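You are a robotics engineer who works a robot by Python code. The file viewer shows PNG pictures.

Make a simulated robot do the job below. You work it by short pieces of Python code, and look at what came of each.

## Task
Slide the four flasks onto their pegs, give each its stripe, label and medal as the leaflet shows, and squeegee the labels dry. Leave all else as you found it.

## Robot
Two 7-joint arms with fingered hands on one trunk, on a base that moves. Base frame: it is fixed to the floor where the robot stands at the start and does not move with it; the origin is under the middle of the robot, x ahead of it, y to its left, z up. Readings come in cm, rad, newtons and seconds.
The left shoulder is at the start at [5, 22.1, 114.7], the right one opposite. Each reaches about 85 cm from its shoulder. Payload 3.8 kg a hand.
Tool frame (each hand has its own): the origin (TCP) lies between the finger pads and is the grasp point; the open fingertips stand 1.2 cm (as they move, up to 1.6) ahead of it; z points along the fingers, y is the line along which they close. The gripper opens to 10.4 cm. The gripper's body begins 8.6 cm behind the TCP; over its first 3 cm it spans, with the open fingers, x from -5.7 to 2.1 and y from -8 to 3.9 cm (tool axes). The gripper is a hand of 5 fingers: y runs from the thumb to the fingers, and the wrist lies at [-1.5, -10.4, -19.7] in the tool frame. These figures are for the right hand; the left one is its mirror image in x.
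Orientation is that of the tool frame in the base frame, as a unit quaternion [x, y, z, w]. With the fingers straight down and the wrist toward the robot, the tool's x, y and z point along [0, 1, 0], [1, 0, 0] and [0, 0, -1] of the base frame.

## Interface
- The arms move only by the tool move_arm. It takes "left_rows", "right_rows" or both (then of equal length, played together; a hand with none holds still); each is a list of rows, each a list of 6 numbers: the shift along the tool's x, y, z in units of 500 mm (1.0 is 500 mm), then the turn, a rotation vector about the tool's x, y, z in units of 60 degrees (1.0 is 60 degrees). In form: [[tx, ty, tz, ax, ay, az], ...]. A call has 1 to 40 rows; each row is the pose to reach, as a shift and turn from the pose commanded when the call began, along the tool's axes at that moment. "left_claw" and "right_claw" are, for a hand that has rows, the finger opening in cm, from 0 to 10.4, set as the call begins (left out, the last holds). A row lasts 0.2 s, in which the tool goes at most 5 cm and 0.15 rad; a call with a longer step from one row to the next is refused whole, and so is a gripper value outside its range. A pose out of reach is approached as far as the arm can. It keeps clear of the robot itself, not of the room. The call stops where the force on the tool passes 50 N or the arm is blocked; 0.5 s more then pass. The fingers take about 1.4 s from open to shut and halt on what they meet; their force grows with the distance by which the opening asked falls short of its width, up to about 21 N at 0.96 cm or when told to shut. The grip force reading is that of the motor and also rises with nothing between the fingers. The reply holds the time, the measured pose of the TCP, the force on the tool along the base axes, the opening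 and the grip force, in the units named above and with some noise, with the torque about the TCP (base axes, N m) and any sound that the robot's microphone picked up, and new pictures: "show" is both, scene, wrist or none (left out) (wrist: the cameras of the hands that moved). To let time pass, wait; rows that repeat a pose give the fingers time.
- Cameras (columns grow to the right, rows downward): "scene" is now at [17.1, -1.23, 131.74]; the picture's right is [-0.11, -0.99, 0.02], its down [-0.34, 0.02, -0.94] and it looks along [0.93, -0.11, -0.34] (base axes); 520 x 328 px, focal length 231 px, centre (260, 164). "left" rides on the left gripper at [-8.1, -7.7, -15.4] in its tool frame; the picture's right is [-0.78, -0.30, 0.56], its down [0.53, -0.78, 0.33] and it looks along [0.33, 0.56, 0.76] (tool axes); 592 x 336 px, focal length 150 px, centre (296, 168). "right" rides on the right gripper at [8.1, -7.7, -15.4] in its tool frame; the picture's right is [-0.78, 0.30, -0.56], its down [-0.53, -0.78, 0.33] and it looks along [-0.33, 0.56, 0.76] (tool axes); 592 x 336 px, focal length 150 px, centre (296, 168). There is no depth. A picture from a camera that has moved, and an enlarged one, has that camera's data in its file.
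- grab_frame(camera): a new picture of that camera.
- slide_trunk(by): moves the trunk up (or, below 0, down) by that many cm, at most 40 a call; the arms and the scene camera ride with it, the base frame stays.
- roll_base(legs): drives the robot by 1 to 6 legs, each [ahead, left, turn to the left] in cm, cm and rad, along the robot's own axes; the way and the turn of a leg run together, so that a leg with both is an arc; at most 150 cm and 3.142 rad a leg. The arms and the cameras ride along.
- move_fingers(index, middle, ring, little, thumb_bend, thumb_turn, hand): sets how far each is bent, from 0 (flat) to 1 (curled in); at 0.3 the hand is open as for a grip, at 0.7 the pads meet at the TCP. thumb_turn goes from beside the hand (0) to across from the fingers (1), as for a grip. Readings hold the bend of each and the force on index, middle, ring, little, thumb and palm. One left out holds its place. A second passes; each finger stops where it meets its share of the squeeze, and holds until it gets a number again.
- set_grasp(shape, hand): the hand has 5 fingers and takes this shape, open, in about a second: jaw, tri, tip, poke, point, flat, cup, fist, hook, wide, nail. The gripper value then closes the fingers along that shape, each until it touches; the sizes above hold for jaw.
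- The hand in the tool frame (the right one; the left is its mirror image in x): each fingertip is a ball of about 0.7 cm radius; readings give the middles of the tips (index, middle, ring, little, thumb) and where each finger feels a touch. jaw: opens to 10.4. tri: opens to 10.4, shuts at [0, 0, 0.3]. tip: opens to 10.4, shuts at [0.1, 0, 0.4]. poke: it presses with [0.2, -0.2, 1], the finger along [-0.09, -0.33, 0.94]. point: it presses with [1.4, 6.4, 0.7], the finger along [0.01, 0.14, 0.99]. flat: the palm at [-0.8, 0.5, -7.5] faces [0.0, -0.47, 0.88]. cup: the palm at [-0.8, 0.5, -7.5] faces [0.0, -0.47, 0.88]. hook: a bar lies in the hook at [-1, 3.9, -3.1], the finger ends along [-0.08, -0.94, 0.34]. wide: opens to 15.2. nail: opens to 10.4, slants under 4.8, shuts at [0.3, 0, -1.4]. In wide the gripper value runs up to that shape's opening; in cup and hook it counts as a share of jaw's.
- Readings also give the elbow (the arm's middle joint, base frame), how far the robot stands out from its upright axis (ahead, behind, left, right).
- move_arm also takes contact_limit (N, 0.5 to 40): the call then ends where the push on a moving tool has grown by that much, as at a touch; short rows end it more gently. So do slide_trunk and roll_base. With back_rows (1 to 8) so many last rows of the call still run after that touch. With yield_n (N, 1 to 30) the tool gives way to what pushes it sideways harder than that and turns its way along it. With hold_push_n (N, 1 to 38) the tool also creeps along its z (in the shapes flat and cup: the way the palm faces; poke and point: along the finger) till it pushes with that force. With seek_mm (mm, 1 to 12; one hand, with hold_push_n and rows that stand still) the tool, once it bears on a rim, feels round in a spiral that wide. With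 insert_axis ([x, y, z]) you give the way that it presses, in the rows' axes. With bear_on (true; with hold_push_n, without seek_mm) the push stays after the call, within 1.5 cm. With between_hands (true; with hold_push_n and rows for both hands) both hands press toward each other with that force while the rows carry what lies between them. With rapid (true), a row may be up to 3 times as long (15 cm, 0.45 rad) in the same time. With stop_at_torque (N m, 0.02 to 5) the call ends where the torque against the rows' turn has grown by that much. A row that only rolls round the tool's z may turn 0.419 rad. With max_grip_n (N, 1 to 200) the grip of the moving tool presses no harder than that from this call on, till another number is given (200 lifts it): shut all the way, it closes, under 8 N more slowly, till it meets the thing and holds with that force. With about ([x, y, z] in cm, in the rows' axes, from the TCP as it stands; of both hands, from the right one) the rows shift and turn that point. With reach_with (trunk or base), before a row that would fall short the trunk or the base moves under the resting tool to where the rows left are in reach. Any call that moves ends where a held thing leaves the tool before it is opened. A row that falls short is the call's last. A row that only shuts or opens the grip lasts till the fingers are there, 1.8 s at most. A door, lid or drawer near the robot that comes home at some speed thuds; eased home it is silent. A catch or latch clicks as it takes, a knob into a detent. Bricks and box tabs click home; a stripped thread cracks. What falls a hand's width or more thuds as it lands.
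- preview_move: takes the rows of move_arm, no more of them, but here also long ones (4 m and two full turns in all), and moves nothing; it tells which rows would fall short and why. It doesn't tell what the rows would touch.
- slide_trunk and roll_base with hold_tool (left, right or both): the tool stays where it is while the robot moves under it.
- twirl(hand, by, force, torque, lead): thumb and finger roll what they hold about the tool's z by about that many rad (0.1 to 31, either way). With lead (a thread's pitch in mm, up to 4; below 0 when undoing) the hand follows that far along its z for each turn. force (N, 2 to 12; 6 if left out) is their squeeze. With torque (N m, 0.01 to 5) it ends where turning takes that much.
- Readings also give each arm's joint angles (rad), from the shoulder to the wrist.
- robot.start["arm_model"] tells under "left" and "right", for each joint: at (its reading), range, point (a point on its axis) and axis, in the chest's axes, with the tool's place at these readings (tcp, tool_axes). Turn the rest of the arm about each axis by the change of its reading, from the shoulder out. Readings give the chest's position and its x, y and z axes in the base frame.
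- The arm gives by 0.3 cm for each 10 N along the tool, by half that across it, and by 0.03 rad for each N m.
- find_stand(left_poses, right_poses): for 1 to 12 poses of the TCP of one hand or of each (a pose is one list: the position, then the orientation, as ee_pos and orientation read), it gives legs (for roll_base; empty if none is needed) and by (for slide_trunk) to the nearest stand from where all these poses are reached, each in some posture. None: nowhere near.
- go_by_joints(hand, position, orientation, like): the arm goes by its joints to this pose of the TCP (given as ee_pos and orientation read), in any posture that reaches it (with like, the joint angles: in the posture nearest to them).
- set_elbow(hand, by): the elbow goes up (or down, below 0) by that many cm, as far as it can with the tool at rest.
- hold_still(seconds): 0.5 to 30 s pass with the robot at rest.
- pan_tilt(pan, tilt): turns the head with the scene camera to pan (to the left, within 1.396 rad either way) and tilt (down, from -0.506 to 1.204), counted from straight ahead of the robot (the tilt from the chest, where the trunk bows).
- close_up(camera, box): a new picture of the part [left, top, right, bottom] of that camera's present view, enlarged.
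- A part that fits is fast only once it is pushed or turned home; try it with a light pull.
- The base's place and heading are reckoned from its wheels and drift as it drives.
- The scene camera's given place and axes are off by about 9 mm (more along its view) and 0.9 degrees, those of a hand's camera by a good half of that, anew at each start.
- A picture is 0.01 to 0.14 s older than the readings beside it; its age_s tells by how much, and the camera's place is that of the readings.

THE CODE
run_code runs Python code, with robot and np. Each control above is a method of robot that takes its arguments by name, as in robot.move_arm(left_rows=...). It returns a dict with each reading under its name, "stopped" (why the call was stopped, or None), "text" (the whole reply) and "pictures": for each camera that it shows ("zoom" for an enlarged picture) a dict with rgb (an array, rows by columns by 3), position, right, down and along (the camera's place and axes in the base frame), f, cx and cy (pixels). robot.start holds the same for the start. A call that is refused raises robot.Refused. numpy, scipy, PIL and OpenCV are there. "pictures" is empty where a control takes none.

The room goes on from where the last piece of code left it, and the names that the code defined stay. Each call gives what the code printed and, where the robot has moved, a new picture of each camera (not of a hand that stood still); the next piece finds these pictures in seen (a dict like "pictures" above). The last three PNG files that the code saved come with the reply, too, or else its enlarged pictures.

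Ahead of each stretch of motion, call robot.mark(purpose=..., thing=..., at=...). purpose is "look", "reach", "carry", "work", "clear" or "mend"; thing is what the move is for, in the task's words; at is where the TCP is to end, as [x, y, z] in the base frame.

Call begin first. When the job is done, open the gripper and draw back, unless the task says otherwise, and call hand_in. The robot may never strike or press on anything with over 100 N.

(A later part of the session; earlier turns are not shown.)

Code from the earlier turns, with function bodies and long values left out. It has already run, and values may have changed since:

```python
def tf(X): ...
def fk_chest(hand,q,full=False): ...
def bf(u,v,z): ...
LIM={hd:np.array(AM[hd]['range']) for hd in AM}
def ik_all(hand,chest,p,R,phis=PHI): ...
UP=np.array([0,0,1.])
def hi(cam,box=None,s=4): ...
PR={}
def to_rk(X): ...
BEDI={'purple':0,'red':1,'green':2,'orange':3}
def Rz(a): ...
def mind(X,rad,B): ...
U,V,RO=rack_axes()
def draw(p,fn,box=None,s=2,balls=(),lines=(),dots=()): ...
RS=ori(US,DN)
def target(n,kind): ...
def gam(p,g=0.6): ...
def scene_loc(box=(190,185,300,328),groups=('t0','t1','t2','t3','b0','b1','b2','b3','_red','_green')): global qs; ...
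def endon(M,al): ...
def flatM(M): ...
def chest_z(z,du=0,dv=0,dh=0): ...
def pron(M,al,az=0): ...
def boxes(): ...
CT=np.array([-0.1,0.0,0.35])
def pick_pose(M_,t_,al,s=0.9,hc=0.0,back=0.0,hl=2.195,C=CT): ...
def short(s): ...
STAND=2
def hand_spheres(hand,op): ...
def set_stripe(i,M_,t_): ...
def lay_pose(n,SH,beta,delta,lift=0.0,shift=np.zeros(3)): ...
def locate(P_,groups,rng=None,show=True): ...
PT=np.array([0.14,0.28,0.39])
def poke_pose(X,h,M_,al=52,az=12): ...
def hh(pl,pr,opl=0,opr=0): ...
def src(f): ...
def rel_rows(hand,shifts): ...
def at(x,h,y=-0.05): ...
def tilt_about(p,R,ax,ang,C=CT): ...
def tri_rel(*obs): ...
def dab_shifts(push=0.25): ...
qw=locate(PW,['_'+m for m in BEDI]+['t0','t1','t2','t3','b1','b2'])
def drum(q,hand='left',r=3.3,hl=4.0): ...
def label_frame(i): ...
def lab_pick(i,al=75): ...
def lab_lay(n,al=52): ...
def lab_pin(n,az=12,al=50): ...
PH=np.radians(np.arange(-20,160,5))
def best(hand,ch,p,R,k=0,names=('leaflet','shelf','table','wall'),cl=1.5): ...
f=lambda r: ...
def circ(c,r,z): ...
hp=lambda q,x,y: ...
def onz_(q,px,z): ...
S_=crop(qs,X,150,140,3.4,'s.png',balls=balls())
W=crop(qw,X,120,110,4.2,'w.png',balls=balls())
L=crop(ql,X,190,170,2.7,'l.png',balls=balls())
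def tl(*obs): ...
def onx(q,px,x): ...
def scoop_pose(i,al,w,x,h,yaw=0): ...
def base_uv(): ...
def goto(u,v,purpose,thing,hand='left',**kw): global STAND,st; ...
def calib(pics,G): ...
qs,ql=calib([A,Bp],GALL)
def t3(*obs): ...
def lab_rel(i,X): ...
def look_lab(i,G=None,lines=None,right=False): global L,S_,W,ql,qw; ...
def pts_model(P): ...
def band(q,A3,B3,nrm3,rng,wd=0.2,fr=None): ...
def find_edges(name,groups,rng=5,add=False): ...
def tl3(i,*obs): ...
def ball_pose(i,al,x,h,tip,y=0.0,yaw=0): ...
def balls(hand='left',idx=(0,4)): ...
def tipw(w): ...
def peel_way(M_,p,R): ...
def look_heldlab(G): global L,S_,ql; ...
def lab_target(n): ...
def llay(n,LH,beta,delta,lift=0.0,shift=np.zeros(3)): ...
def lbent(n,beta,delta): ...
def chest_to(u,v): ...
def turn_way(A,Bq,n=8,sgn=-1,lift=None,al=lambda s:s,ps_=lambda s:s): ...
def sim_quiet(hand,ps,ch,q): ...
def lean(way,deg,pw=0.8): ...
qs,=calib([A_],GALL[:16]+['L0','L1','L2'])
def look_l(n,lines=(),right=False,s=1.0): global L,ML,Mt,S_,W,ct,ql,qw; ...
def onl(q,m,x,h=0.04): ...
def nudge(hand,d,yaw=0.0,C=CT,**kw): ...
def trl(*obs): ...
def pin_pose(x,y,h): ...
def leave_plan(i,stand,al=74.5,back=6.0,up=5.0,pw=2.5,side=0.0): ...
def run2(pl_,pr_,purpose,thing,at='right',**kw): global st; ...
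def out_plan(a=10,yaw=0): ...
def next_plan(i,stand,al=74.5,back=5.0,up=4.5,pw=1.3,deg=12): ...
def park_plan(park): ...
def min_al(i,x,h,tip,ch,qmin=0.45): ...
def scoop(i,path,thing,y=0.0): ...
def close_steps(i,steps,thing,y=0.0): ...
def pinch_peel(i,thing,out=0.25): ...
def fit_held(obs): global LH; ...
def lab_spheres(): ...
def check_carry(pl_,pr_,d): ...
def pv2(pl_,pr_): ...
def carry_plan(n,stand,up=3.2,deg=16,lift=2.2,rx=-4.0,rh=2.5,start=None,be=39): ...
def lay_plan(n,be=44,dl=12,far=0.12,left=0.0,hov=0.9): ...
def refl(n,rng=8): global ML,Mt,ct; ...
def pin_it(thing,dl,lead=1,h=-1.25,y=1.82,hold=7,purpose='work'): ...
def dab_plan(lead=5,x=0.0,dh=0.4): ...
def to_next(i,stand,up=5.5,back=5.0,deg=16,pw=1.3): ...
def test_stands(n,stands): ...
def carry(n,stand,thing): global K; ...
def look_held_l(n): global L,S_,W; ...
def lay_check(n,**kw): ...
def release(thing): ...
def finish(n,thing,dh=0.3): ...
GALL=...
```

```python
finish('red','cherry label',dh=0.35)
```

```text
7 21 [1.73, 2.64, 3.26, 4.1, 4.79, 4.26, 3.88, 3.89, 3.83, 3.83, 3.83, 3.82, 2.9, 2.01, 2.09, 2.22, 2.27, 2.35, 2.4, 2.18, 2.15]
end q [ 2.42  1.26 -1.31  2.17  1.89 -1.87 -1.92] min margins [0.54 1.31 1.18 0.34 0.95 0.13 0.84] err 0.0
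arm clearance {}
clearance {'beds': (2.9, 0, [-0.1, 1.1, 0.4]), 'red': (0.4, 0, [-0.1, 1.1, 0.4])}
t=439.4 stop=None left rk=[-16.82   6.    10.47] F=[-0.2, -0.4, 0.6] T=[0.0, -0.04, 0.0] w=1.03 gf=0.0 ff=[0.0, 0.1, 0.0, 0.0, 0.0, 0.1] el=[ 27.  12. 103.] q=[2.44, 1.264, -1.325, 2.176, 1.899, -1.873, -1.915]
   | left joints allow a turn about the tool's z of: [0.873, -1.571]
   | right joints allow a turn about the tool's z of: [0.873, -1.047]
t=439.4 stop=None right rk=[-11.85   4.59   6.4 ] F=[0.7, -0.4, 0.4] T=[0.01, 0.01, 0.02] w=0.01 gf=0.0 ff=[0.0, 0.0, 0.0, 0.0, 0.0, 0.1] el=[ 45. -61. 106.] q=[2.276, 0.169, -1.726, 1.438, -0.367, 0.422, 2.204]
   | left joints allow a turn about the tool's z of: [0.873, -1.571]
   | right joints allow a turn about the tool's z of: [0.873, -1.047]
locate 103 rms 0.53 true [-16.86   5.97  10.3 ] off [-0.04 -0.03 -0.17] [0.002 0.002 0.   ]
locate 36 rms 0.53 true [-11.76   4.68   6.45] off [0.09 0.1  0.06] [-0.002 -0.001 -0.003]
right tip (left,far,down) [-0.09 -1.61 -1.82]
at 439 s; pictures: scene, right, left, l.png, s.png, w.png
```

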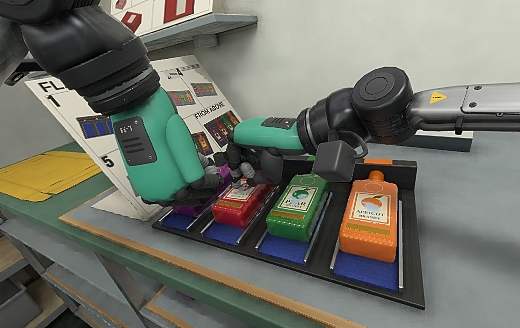

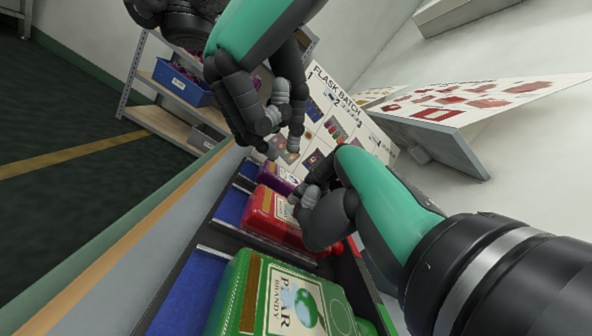

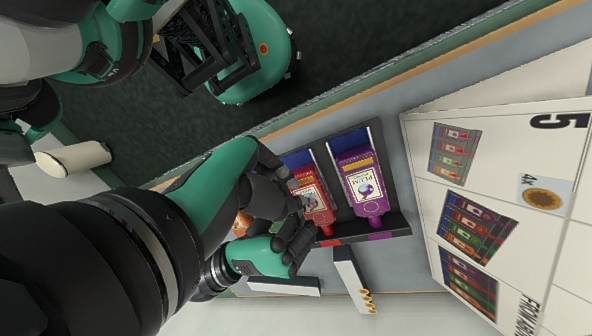

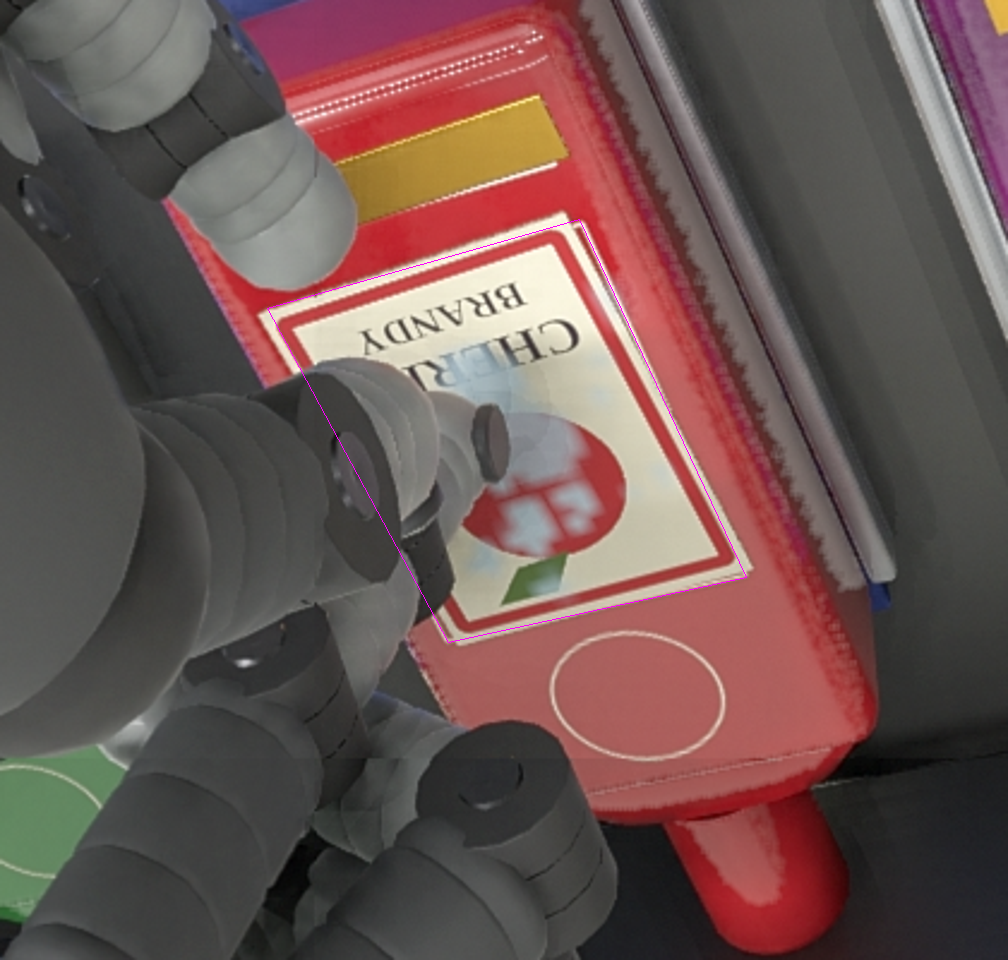

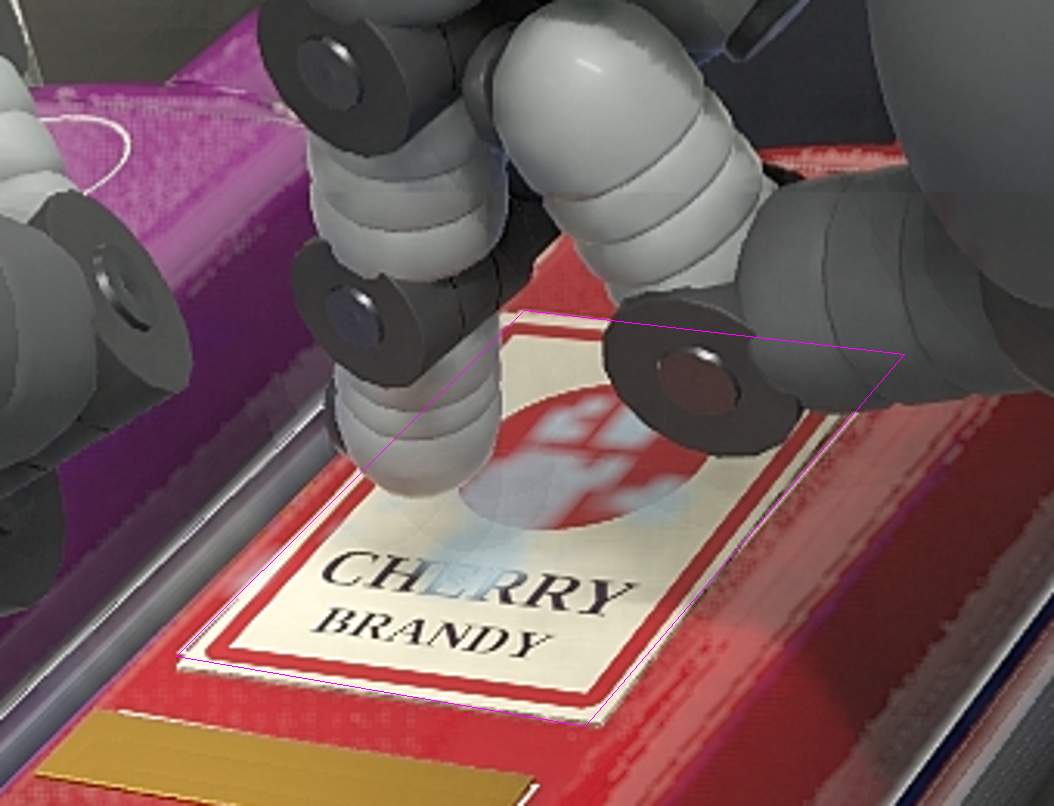

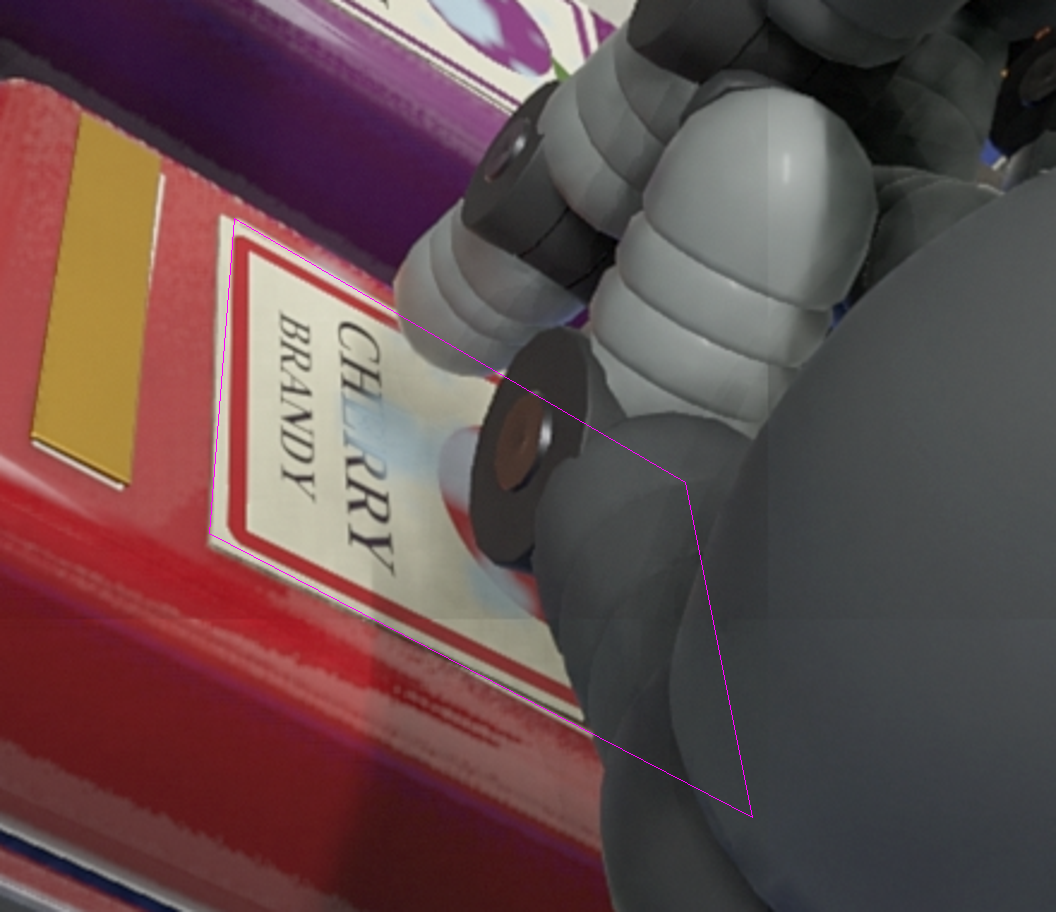

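```python
D=pts_model(PR); print({k:tf(v).round(2).tolist() for k,v in D.items() if k[0] in 'MS' })
print({k:round(v,3) for k,v in PR.items() if k[0] in 'mMs' and not k.startswith('st')})
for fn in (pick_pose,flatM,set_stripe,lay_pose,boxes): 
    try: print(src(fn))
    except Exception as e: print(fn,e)
print(RS.round(3),CT,U,V)
PL=dict(hi('left',[300,225,410,335],6),stand=STAND); draw(gam(PL,0.8),'l.png',None,1.5)
```

```text
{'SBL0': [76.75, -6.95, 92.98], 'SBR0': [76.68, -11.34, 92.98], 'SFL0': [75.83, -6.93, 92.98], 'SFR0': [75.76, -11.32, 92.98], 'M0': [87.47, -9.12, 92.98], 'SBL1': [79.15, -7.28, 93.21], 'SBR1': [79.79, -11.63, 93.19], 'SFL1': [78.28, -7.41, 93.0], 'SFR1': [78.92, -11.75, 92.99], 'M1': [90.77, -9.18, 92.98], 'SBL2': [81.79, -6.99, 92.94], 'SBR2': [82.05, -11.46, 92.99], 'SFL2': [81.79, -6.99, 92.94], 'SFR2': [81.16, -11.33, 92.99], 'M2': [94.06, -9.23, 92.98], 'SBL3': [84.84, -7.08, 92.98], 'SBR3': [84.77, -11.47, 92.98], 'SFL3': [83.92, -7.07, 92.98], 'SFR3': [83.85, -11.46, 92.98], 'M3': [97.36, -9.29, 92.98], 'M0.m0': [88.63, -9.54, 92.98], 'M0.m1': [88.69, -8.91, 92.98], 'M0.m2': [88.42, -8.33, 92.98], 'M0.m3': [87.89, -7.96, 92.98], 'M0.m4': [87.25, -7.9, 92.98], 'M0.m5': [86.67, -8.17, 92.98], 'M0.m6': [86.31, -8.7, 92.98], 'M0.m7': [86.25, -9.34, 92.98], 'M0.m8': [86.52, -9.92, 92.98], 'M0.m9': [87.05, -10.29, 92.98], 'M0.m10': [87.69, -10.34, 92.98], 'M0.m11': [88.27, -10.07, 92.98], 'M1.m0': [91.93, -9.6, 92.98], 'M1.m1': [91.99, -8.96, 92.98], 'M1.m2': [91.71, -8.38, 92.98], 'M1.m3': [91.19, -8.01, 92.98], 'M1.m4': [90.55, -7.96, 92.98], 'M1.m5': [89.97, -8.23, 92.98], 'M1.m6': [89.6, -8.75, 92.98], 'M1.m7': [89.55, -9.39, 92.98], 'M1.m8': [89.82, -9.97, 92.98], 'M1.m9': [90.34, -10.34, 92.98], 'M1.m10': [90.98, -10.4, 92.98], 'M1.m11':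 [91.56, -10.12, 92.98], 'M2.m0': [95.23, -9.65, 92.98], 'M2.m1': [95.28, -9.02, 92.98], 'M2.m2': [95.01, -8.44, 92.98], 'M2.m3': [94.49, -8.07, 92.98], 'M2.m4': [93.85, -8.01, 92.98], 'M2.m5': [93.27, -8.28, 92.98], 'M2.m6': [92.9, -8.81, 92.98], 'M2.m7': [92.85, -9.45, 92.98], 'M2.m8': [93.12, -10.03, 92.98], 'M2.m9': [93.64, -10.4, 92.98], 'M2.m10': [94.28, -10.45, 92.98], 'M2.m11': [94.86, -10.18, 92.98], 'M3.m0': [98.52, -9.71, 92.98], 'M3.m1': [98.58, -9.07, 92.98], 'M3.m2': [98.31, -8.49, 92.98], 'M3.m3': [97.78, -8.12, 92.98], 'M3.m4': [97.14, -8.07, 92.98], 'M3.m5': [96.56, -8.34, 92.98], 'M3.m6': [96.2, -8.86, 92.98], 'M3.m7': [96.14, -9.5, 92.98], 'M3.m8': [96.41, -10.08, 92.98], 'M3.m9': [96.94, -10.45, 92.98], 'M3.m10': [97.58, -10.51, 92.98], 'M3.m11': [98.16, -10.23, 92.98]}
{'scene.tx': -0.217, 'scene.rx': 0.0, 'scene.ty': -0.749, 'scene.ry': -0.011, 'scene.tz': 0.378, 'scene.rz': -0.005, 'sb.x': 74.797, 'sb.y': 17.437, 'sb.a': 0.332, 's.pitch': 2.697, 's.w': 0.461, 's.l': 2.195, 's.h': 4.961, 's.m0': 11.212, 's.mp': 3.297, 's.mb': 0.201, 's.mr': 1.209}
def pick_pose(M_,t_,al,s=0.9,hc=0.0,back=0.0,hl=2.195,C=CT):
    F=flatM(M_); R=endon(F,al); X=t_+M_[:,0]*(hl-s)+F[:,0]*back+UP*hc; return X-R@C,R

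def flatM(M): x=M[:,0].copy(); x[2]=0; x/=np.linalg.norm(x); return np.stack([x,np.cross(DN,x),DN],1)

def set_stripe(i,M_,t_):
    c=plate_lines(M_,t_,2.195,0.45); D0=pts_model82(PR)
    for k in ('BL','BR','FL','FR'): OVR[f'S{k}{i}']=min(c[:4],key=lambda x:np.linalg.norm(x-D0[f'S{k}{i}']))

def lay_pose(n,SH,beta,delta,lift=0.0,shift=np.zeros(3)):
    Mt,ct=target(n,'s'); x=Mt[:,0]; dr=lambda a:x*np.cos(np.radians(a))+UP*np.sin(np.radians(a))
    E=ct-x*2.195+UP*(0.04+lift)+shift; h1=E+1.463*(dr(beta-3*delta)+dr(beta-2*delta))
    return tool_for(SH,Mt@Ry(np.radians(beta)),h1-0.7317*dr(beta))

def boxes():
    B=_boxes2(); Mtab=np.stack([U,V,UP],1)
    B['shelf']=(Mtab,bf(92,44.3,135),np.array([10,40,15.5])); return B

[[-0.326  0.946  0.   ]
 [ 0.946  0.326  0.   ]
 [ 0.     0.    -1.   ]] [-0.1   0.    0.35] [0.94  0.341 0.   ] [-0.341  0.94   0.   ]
at 439 s; pictures: l.png
```

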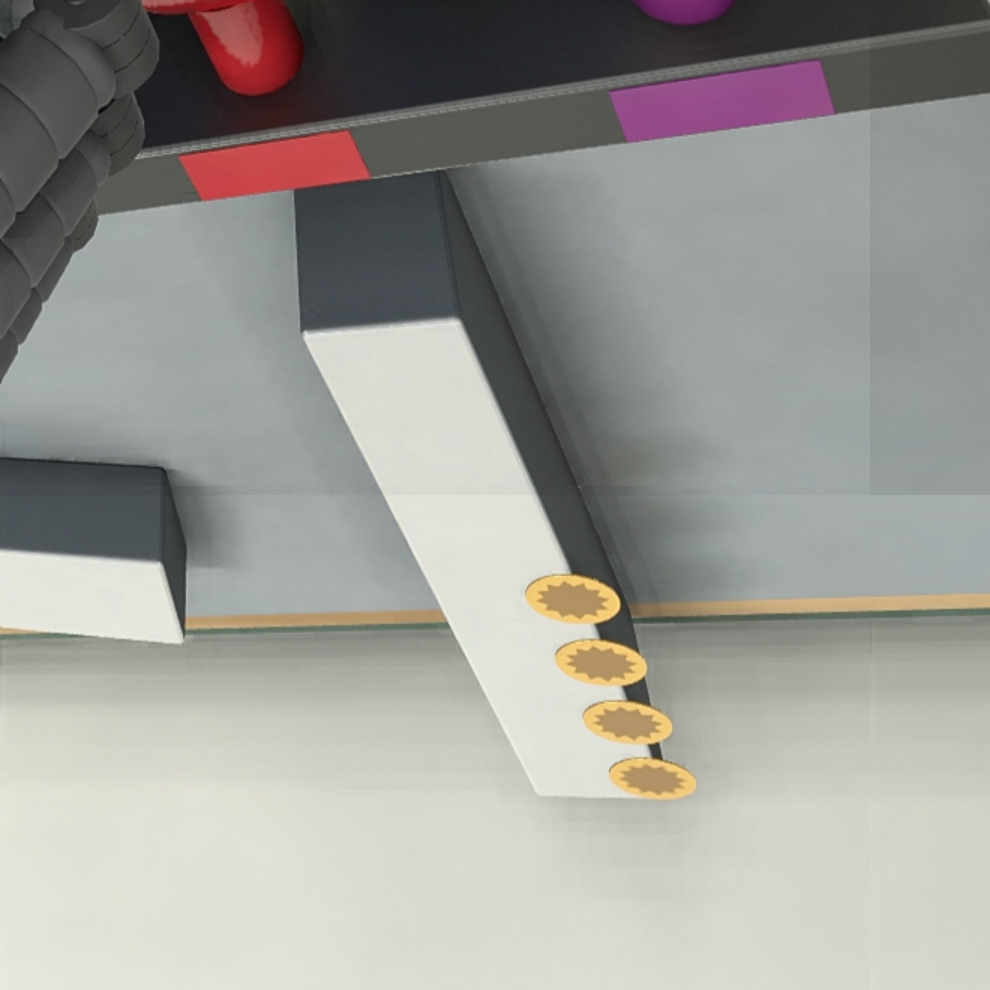

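```python
MED=[D[f'M{i}'] for i in range(4)]
# holder edges from this picture
PLf=dict(hi('left',[200,60,520,336],6),stand=STAND); ql=locate(PLf,['_purple','_green','t0','t1','t2','t3','M0','M1','M2','M3'])
m_=lambda x,y:np.array([(300-200)*6+x/1.5,(225-60)*6+y/1.5])
for nm,px in (('near R',(303,333)),('near L',(458,319)),('edge',(568,572)),('edge2',(598,634)),('edge3',(652,757)),('far R',(539,793))):
    print(nm,tf(onz_(ql,m_(*px),92.95)).round(2))
Bx=boxes(); Mh=np.stack([RS[:,1],RS[:,0],UP],1)
print({k:(tf(v[1]).round(1).tolist()) for k,v in Bx.items() if k=='leaflet'},Bx['leaflet'][0].round(2))
```

```text
locate 112 rms 0.43 true [-16.85   5.96  10.33] off [-0.03 -0.04 -0.14] [0.002 0.004 0.001]
near R [ 75.1  -12.49  92.95]
near L [75.16 -8.71 92.95]
edge [86.18 -8.92 92.95]
edge2 [89.31 -8.9  92.95]
edge3 [96.13 -9.01 92.95]
far R [ 98.4  -12.83  92.95]
{'leaflet': [69.3, 14.6, 101.3]} [[ 0.94 -0.3  -0.17]
 [ 0.34  0.81  0.47]
 [ 0.   -0.5   0.87]]
at 439 s; pictures: 5848_zoom.png, 5849_zoom.png, 5850_zoom.png
```

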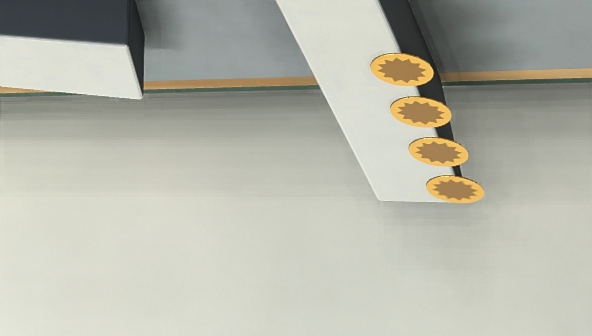

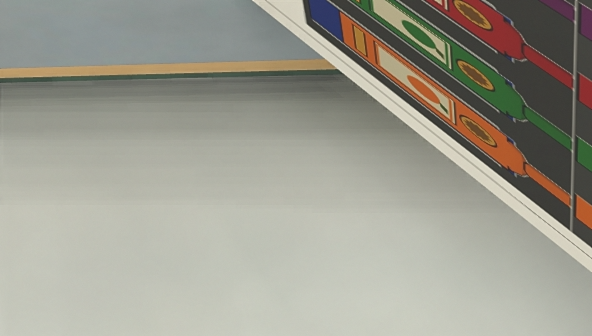

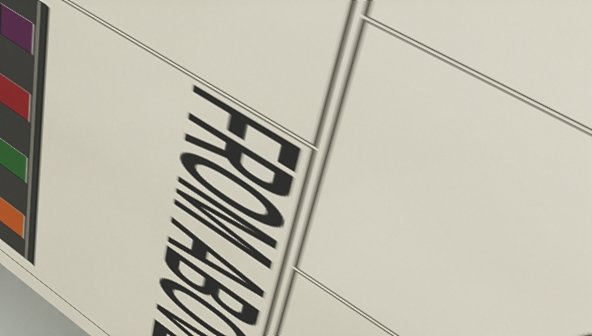

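```python
Mtab=np.stack([U,V,UP],1)
BM={k:v for k,v in boxes().items() if k not in ('stripes','wall')}
BM['holder']=(Mh,bf(86.75,-10.78,90.48),np.array([11.7,1.88,2.48])); BM['wall']=(Mtab,bf(106.7,-15.9,118),np.array([5,200,80.]))
def mind2(X,rad,Bx):
    o=(99,'')
    for n,(M,c,hs) in Bx.items():
        d=np.abs((X-c)@M)-hs; dist=np.linalg.norm(np.maximum(d,0),axis=1)+np.minimum(d.max(1),0)-rad; j=dist.argmin()
        if dist[j]<o[0]: o=(round(float(dist[j]),1),n,int(j))
    return o
def med_pose(i,var,al,az,s=0.45):
    F=Rz(np.radians(az))@RS; R=endon(F,al) if var=='N' else pron(F,al)
    X=MED[i]+RS[:,0]*0.55+F[:,0]*0.35+UP*0.6; return X-R@CT,R
def hclear(var,p,R,Bx,op=1.5):
    S=hand_spheres('left',op); skip=[0,1] if var=='N' else [14,15]
    S=np.delete(S,skip,0); return mind2(p+S[:,:3]@R.T,S[:,3],Bx)
def armbest(hand,ch,p,R,Bx,cl=1.5):
    s=ik_all(hand,ch,p,R,PH)
    if s is None: return (-1,)
    Q,mg,el=s; out=(-0.5,)
    for k in range(4):
        for i in np.argsort(-mg[:,k])[:40]:
            if mg[i,k]<=max(out[0],0): break
            P=fk_chest(hand,Q[i,k],True)[2]@ch[1].T+ch[0]
            X=np.array([P[1]+(P[3]-P[1])*s_ for s_ in (0.4,0.7,1)]+[P[3]+(P[5]-P[3])*s_ for s_ in (0.25,0.5,0.75,1)])
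            if mind(X,np.array([5,5,7,4.5,4.5,4.5,3.5]),Bx)>cl: out=(round(float(mg[i,k]),2),k,round(np.degrees(PH[i])),Q[i,k].round(2)); break
    return out
def ch_at(u,v,z):
    u0,v0=base_uv(); return chest_z(z,u-u0,v-v0)
for var in 'NP':
    print(var)
    for az in (30,40,50,60,70):
        row=[]
        for al in (30,40,50,60,70):
            c=[hclear(var,*med_pose(i,var,al,az),BM) for i in (0,3)]
            row.append(f"{al}: {c[0][0]}{c[0][1][:3]}/{c[1][0]}{c[1][1][:3]}")
        print(' az',az,' | '.join(row))
```

```text
N
 az 30 30: 1.1hol/-0.9wal | 40: 1.0hol/-2.3wal | 50: 0.8hol/-3.8wal | 60: 0.6hol/-5.4wal | 70: 0.4hol/-6.9wal
 az 40 30: 1.1hol/1.1hol | 40: 1.0hol/-0.3wal | 50: 0.8hol/-2.3wal | 60: 0.6hol/-4.3wal | 70: 0.4hol/-6.4wal
 az 50 30: -0.2hol/-0.2hol | 40: 0.5hol/0.5hol | 50: 0.8hol/-0.6wal | 60: 0.6hol/-3.1wal | 70: 0.4hol/-5.5wal
 az 60 30: -0.7hol/-0.7hol | 40: -0.1hol/-0.1hol | 50: 0.6hol/0.6hol | 60: 0.6hol/-1.7wal | 70: 0.4hol/-4.5wal
 az 70 30: -1.2hol/-1.2hol | 40: -0.3hol/-0.3hol | 50: 0.4hol/0.4hol | 60: 0.6hol/-0.3wal | 70: 0.4hol/-3.3wal
P
 az 30 30: -3.8lea/-4.0lea | 40: -4.0lea/-3.9lea | 50: -1.2lea/-1.1lea | 60: 0.5hol/-0.7wal | 70: 0.3hol/-1.1wal
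 az 40 30: -4.6lea/-4.5lea | 40: -2.3lea/-2.2lea | 50: 0.4lea/0.4wal | 60: 0.5hol/-0.2wal | 70: 0.3hol/-0.8wal
 az 50 30: -2.4lea/-2.2lea | 40: -0.1lea/-0.0lea | 50: 0.8hol/0.8hol | 60: 0.5hol/0.3wal | 70: 0.3hol/-0.4wal
 az 60 30: -2.8rac/0.1hol | 40: 0.9rac/0.9hol | 50: 0.8hol/0.8hol | 60: 0.5hol/0.5hol | 70: 0.3hol/0.1wal
 az 70 30: -2.3rac/-1.2hol | 40: 0.9hol/0.9hol | 50: 0.8hol/0.8hol | 60: 0.5hol/0.5hol | 70: 0.3hol/0.3hol
at 439 s; pictures: none, as the robot has not moved
```

```python
BA={k:BM[k] for k in ('leaflet','shelf','table','wall','purple','red','green','orange','rackwall')}
import itertools
for var,al,az in (('N',30,40),('N',35,42),('N',40,48),('N',50,60),('P',50,55),('P',45,60)):
    for u_,v_,z_ in ((17,-31,98.4),(17,-24,98.4),(17,-31,105),(12,-31,98.4)):
        ch=ch_at(u_,v_,z_); o=[armbest('left',ch,*med_pose(i,var,al,az),BA) for i in (0,3)]
        print(var,al,az,(u_,v_,z_),o)
```

```text
N 30 40 (17, -31, 98.4) [(0.26, 1, 110, array([ 2.7 ,  0.75, -2.27,  1.3 , -0.83,  1.24, -0.56])), (-1,)]
N 30 40 (17, -24, 98.4) [(0.1, 1, 130, array([ 2.81,  0.54, -2.46,  1.35, -0.61,  1.09, -0.53])), (0.43, 0, 100, array([ 2.28,  0.27, -1.77,  0.46,  2.07, -1.47,  2.45]))]
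N 30 40 (17, -31, 105) [(0.64, 1, 100, array([ 2.23,  0.79, -1.93,  1.22, -1.09,  1.24, -0.54])), (-1,)]
N 30 40 (12, -31, 98.4) [(0.59, 1, 95, array([ 2.38,  0.66, -1.84,  0.97, -1.07,  1.42, -0.6 ])), (-1,)]
N 35 42 (17, -31, 98.4) [(0.36, 1, 105, array([ 2.61,  0.74, -2.09,  1.25, -0.98,  1.38, -0.46])), (-1,)]
N 35 42 (17, -24, 98.4) [(0.16, 0, 130, array([ 2.77,  0.51, -2.41,  1.28,  2.46, -1.2 ,  2.7 ])), (-1,)]
N 35 42 (17, -31, 105) [(0.67, 1, 100, array([ 2.22,  0.74, -1.9 ,  1.17, -1.15,  1.33, -0.47])), (-1,)]
N 35 42 (12, -31, 98.4) [(0.53, 1, 100, array([ 2.41,  0.58, -1.9 ,  0.89, -1.07,  1.48, -0.57])), (-1,)]
N 40 48 (17, -31, 98.4) [(0.46, 1, 100, array([ 2.51,  0.71, -1.92,  1.21, -1.14,  1.51, -0.29])), (-1,)]
N 40 48 (17, -24, 98.4) [(0.28, 1, 125, array([ 2.69,  0.5 , -2.25,  1.23, -0.84,  1.34, -0.26])), (-1,)]
N 40 48 (17, -31, 105) [(0.6, 1, 105, array([ 2.27,  0.66, -1.97,  1.14, -1.15,  1.38, -0.35])), (-1,)]
N 40 48 (12, -31, 98.4) [(0.49, 1, 110, array([ 2.47,  0.49, -2.05,  0.83, -0.99,  1.51, -0.48])), (-1,)]
N 50 60 (17, -31, 98.4) [(0.39, 1, 115, array([ 2.58,  0.52, -2.11,  1.04, -1.01,  1.62, -0.13])), (-1,)]
N 50 60 (17, -24, 98.4) [(0.39, 1, 120, array([ 2.55,  0.4 , -2.05,  1.02, -1.01,  1.61, -0.01])), (-1,)]
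N 50 60 (17, -31, 105) [(0.48, 1, 115, array([ 2.3 ,  0.48, -2.08,  0.96, -1.07,  1.52, -0.17])), (-1,)]
N 50 60 (12, -31, 98.4) [(0.32, 1, 125, array([ 2.44,  0.24, -2.23,  0.51, -0.88,  1.69, -0.37])), (-1,)]
P 50 55 (17, -31, 98.4) [(0.3, 2, 120, array([-0.13,  2.27,  0.31,  1.71, -2.18, -0.32, -2.04])), (0.1, 3, 125, array([-0.52,  2.46,  0.56,  1.2 ,  0.72,  0.45,  1.42]))]
P 50 55 (17, -24, 98.4) [(0.08, 2, 135, array([-0.13,  2.49,  0.29,  1.79, -1.52, -0.33, -2.52])), (-0.5,)]
P 50 55 (17, -31, 105) [(0.39, 2, 115, array([-0.63,  2.18,  0.62,  1.59, -2.28, -0.28, -2.13])), (0.35, 1, 115, array([ 2.14,  0.7 , -2.22,  1.  ,  0.43,  0.44,  1.47]))]
P 50 55 (12, -31, 98.4) [(0.29, 3, 115, array([-0.4 ,  2.27,  0.59,  1.48,  0.56,  0.32,  1.45])), (0.33, 1, 115, array([ 2.33,  0.59, -2.24,  0.8 ,  0.27,  0.55,  1.75]))]
P 45 60 (17, -31, 98.4) [(0.32, 3, 120, array([-0.1 ,  2.24,  0.27,  1.81,  1.58,  0.3 ,  0.48])), (0.09, 2, 130, array([-0.46,  2.48,  0.45,  1.33, -1.84, -0.4 , -2.22]))]
P 45 60 (17, -24, 98.4) [(0.1, 3, 135, array([-0.12,  2.47,  0.29,  1.88,  2.12,  0.4 ,  0.12])), (-0.5,)]
P 45 60 (17, -31, 105) [(0.36, 3, 120, array([-0.56,  2.21,  0.49,  1.68,  1.61,  0.35,  0.32])), (0.22, 0, 120, array([ 2.21,  0.72, -2.35,  1.14, -2.09, -0.36, -2.2 ]))]
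P 45 60 (12, -31, 98.4) [(0.33, 2, 115, array([-0.38,  2.24,  0.56,  1.59, -1.92, -0.23, -2.35])), (0.2, 0, 120, array([ 2.41,  0.63, -2.37,  1.  , -2.41, -0.38, -1.78]))]
at 439 s; pictures: none, as the robot has not moved
```

```python
def mlay(n,al,az,grip=0.45,lift=0.0,w=0.0,back=0.0):
    Mt_,c=target(n,'m'); F=Rz(np.radians(az))@Mt_; R=endon(F,al); a=np.radians(al)
    X=c-F[:,0]*1.21+(2.42-grip)*(F[:,0]*np.cos(a)+UP*np.sin(a))+UP*lift+F[:,0]*back
    return X-R@(CT+[0,w/2,0]),R
def rpin(X,h,al,az,roll,M_):
    Mq=Rz(np.radians(-az))@np.stack([-M_[:,0],-M_[:,1],M_[:,2]],1); R=pron(Mq,al)@Rz(np.radians(roll)); return X+UP*(h+0.7)-R@PT,R
def rsph():
    Bq=hand_spheres('right',0); Bq=np.array([b for b in Bq if not (abs(b[0]-0.1)<0.01 and b[1]<0)]+[(1,-2.3,-3.5,1.0)]); Bq[0,:3]=PT; Bq[1,1]=1.35; Bq[2,1]=2.4; return Bq
RSP=rsph(); BF={k:v for k,v in BM.items()}
n='red'; Mt_,c=target(n,'m'); print(to_rk(c).round(2)); res=[]
p,R=rpin(c,0,55,0,40,Mt_); print('roll +40: y ->',(Mtab.T@R[:,1]).round(2))
for azL in (0,20,40,60):
    F=Rz(np.radians(azL))@Mt_
    Ls=[(mlay(n,44,azL,w=w_),w_) for w_ in (0,1.2,2.5)]
    print('azL',azL,'left clear',mind2(Ls[0][0][0]+hand_spheres('left',0)[2:,:3]@Ls[0][0][1].T,hand_spheres('left',0)[2:,3],BF))
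    res=[]
    for al in (35,40,45,50,55,60,65):
        for azR in (-45,-30,-15,0,15,30,45):
            for roll in (-90,-60,-30,0,30,60,90):
                P=rpin(c-F[:,0]*0.9,0.1,al,azR,roll,Mt_); cl=mind2(P[0]+RSP[2:,:3]@P[1].T-UP*0.4,RSP[2:,3],BF)
                h_=[hh(l,P,w_)[0] for l,w_ in Ls]; res.append((min(cl[0],h_[1],h_[2]),al,azR,roll,cl[:2],h_))
    res.sort(key=lambda r:-r[0])
    for r in res[:6]: print('  ',r)
```

```text
[-5.99  4.84  4.35]
roll +40: y -> [0.65 0.63 0.44]
azL 0 left clear (1.1, 'red', 12)
   (-0.15, 50, -15, 90, (-0.0, 'green'), [-0.27, -0.15, 0.04])
   (-0.17, 55, -45, 90, (-0.0, 'rackwall'), [-0.27, -0.17, 0.04])
   (-0.19, 50, 0, 90, (-0.0, 'green'), [-0.27, -0.19, 0.04])
   (-0.21, 50, 15, 90, (-0.0, 'green'), [-0.27, -0.21, 0.04])
   (-0.21, 55, -30, 90, (-0.0, 'rackwall'), [-0.27, -0.21, 0.04])
   (-0.23, 50, 30, 90, (-0.0, 'green'), [-0.27, -0.23, 0.02])
azL 20 left clear (0.9, 'red', 3)
   (-0.19, 50, -15, 90, (-0.0, 'green'), [-0.27, -0.19, 0.04])
   (-0.22, 50, 0, 90, (-0.0, 'green'), [-0.27, -0.22, 0.04])
   (-0.22, 55, -45, 90, (-0.0, 'rackwall'), [-0.27, -0.22, 0.04])
   (-0.23, 50, 15, 90, (-0.0, 'green'), [-0.27, -0.23, 0.0])
   (-0.24, 50, 30, 90, (-0.0, 'green'), [-0.27, -0.24, -0.02])
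   (-0.26, 55, -30, 90, (-0.0, 'rackwall'), [-0.27, -0.26, 0.04])
azL 40 left clear (0.4, 'red', 3)
   (-0.22, 50, -15, 90, (-0.0, 'green'), [-0.27, -0.22, 0.04])
   (-0.24, 50, 0, 90, (-0.0, 'green'), [-0.27, -0.24, -0.01])
   (-0.24, 50, 15, 90, (-0.0, 'green'), [-0.27, -0.24, -0.01])
   (-0.27, 55, -45, 90, (-0.1, 'rackwall'), [-0.27, -0.27, 0.04])
   (-0.3, 55, -30, 90, (-0.0, 'rackwall'), [-0.27, -0.3, 0.04])
   (-0.31, 35, 15, -90, (0.1, 'rackwall'), [-0.27, -0.29, -0.31])
azL 60 left clear (0.4, 'red', 3)
   (-0.24, 50, -15, 90, (-0.2, 'rackwall'), [-0.27, -0.24, -0.02])
   (-0.31, 55, -45, 90, (-0.1, 'rackwall'), [-0.27, -0.31, 0.04])
   (-0.33, 35, 0, -90, (-0.1, 'rackwall'), [-0.27, -0.33, -0.28])
   (-0.33, 55, -30, 90, (-0.0, 'rackwall'), [-0.27, -0.33, -0.05])
   (-0.34, 55, -15, 90, (0.2, 'rackwall'), [-0.27, -0.34, -0.29])
   (-0.37, 35, -15, -90, (1.1, 'rackwall'), [-0.27, -0.22, -0.37])
at 439 s; pictures: none, as the robot has not moved
```

```python
def armk(hand,ch,p,R,k,Bx=BA,cl=1.5):
    s=ik_all(hand,ch,p,R,PH)
    if s is None: return (-1,0,None)
    Q,mg,el=s
    for i in np.argsort(-mg[:,k]):
        if mg[i,k]<-0.1: break
        P=fk_chest(hand,Q[i,k],True)[2]@ch[1].T+ch[0]
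        X=np.array([P[1]+(P[3]-P[1])*s_ for s_ in (0.4,0.7,1)]+[P[3]+(P[5]-P[3])*s_ for s_ in (0.25,0.5,0.75,1)])
        if mind(X,np.array([5,5,7,4.5,4.5,4.5,3.5]),Bx)>cl: return (round(float(mg[i,k]),2),round(np.degrees(PH[i])),Q[i,k].round(2))
    return (-0.5,0,None)
print(LIM['left'].T.round(2))
for u_,v_,z_ in ((17.5,-25,98.4),(17.5,-28,98.4),(17.5,-25,102),(15,-28,98.4),(15,-28,103),(12,-30,98.4),(12,-34,98.4),(12,-30,104)):
    ch=ch_at(u_,v_,z_)
    pk_=[armk('left',ch,*med_pose(i,'N',30,43),1)[:2] for i in range(4)]
    print((u_,v_,z_),'pick',pk_)
    for az in (40,60):
        print('    place az',az,[armk('left',ch,*mlay(n,44,az),1)[:2] for n in BEDI])
    print('    pin',[armk('right',ch,*poke_pose(target(n,'m')[1],0,target(n,'m')[0],al=55,az=0),1)[:2] for n in BEDI])
print(list(BEDI))
```

```text
[[-1.15 -0.4  -2.57  0.03 -2.86 -2.01 -3.  ]
 [ 2.97  2.57  2.57  2.51  2.86  2.01  3.  ]]
(17.5, -25, 98.4) pick [(0.07, 130), (0.22, 125), (0.46, 115), (0.59, 105)]
    place az 40 [(-0.5, 0), (0.03, 110), (-0.03, 140), (0.45, 125)]
    place az 60 [(0.01, 85), (0.1, 115), (0.07, 140), (0.45, 130)]
    pin [(0.6, 125), (0.52, 120), (0.4, 100), (0.38, 95)]
(17.5, -28, 98.4) pick [(0.17, 120), (0.33, 115), (0.53, 105), (0.56, 100)]
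    place az 40 [(0.14, 70), (0.24, 95), (0.02, 130), (0.46, 125)]
    place az 60 [(0.15, 70), (0.25, 100), (0.04, 135), (0.42, 130)]
    pin [(0.57, 125), (0.57, 120), (0.43, 100), (0.38, 90)]
(17.5, -25, 102) pick [(0.18, 125), (0.33, 120), (0.67, 105), (0.45, 95)]
    place az 40 [(0.12, 85), (0.27, 100), (0.19, 130), (0.53, 120)]
    place az 60 [(0.23, 80), (0.25, 110), (0.27, 130), (0.54, 125)]
    pin [(0.7, 120), (0.56, 105), (0.45, 100), (0.43, 95)]
(15, -28, 98.4) pick [(0.31, 115), (0.46, 110), (0.6, 105), (-1, 0)]
    place az 40 [(0.17, 70), (0.29, 95), (0.12, 125), (0.43, 125)]
    place az 60 [(0.2, 75), (0.31, 100), (0.24, 125), (0.43, 125)]
    pin [(0.6, 125), (0.66, 115), (0.52, 100), (0.48, 95)]
(15, -28, 103) pick [(0.47, 110), (0.7, 100), (0.52, 100), (-1, 0)]
    place az 40 [(0.32, 80), (0.35, 95), (0.4, 115), (0.56, 120)]
    place az 60 [(0.3, 80), (0.31, 95), (0.39, 115), (0.54, 120)]
    pin [(0.6, 110), (0.73, 105), (0.59, 80), (0.54, 80)]
(12, -30, 98.4) pick [(0.54, 100), (0.59, 100), (-1, 0), (-1, 0)]
    place az 40 [(0.18, 70), (0.32, 90), (0.37, 110), (0.46, 120)]
    place az 60 [(0.22, 75), (0.33, 95), (0.38, 110), (0.43, 125)]
    pin [(0.52, 110), (0.7, 115), (0.67, 100), (0.6, 100)]
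(12, -34, 98.4) pick [(0.57, 90), (0.56, 100), (-1, 0), (-1, 0)]
    place az 40 [(0.15, 65), (0.25, 80), (0.37, 100), (0.44, 115)]
    place az 60 [(0.14, 65), (0.27, 85), (0.37, 105), (0.43, 120)]
    pin [(0.38, 110), (0.69, 115), (0.72, 105), (0.62, 100)]
(12, -30, 104) pick [(0.71, 100), (0.49, 100), (-1, 0), (-1, 0)]
    place az 40 [(0.34, 80), (0.47, 95), (0.5, 105), (0.59, 115)]
    place az 60 [(0.39, 85), (0.42, 100), (0.47, 105), (0.58, 120)]
    pin [(0.49, 100), (0.8, 105), (0.76, 100), (0.69, 100)]
['purple', 'red', 'green', 'orange']
at 439 s; pictures: none, as the robot has not moved
```

```python
PS_=dict(hi('scene',[0,180,330,328],3),stand=STAND); scene_loc((100,120,450,310),GALL)
q_=dict(PS_); 
for k in ('position','right','down','along'): q_[k]=qs[k]
draw(gam(q_,0.6),'s.png',None,1.2,lines=[[bf(42,v_,88) for v_ in np.linspace(-40,40,9)]]+[[bf(44,v_,z_) for z_ in (0,30,60,85)] for v_ in (-20,0,20)])
PLb=dict(hi('left',[60,0,400,200],3),stand=STAND); q2_=dict(PLb)
for k in ('position','right','down','along'): q2_[k]=ql[k]
u0,v0=base_uv()
draw(gam(q2_,0.6),'l.png',None,1.1,lines=[[bf(u0+r_*np.cos(t),v0+r_*np.sin(t),10) for t in np.linspace(-np.pi,np.pi,50)] for r_ in (25,30,35)])
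for k in ('SHELF1','SHELF2'): print(k,globals()[k])
```

```text
SHELF1 {'position': array([ 29.75,  -2.11, 144.65]), 'right': array([ 0.238, -0.971,  0.002]), 'down': array([-0.486, -0.121, -0.866]), 'along': array([ 0.841,  0.205, -0.501]), 'f': 1384.8000000000002, 'cx': 840.0, 'cy': 414.0, 'cam': 'scene', 'rgb': array([[[242, 239, 221],
        [242, 239, 221],
        [241, 238, 219],
        ...,
        [226, 227, 213],
        [224, 226, 212],
        [225, 228, 214]],

       [[242, 238, 220],
        [243, 238, 221],
        [242, 238, 220],
        ...,
        [225, 226, 212],
        [224, 226, 212],
        [224, 226, 212]],

       [[243, 239, 221],
        [244, 240, 221],
        [242, 239, 220],
        ...,
        [225, 226, 212],
        [224, 225, 211],
        [223, 224, 211]],

       ...,

       [[214, 210, 191],
        [214, 209, 191],
        [213, 209, 191],
        ...,
        [196, 199, 184],
        [195, 198, 184],
        [197, 200, 187]],

       [[213, 209, 190],
        [213, 209, 191],
        [213, 209, 191],
        ...,
        [197, 200, 185],
        [197, 199, 186],
        [196, 199, 185]],

       [[213, 210, 191],
        [214, 210, 192],
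        [213, 209, 191],
        ...,
        [195, 198, 184],
        [196, 199, 186],
        [196, 198, 184]]], shape=(450, 540, 3), dtype=uint8), 'stand': 1}
SHELF2 {'position': array([ 35.92,   0.08, 125.1 ]), 'right': array([ 0.24 , -0.971,  0.018]), 'down': array([-0.606, -0.164, -0.779]), 'along': array([ 0.759,  0.176, -0.627]), 'f': 1384.8000000000002, 'cx': 1020.0, 'cy': 984.0, 'cam': 'scene', 'rgb': array([[[232, 229, 209],
        [231, 228, 208],
        [232, 228, 208],
        ...,
        [215, 217, 203],
        [214, 217, 202],
        [214, 218, 202]],

       [[233, 229, 210],
        [232, 229, 209],
        [232, 228, 209],
        ...,
        [214, 217, 203],
        [215, 218, 204],
        [216, 219, 204]],

       [[234, 230, 211],
        [233, 229, 210],
        [232, 228, 209],
        ...,
        [215, 218, 204],
        [216, 219, 205],
        [214, 217, 203]],

       ...,

       [[134, 131, 118],
        [134, 132, 119],
        [135, 133, 120],
        ...,
        [200, 201, 185],
        [199, 201, 185],
        [199, 199, 184]],

       [[135, 133, 120],
        [136, 134, 120],
        [135, 133, 120],
        ...,
        [200, 201, 186],
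        [199, 199, 184],
        [199, 199, 184]],

       [[133, 130, 118],
        [135, 132, 119],
        [136, 134, 121],
        ...,
        [200, 202, 187],
        [199, 200, 185],
        [199, 199, 185]]], shape=(660, 840, 3), dtype=uint8), 'stand': 1}
at 439 s; pictures: s.png, l.png
```

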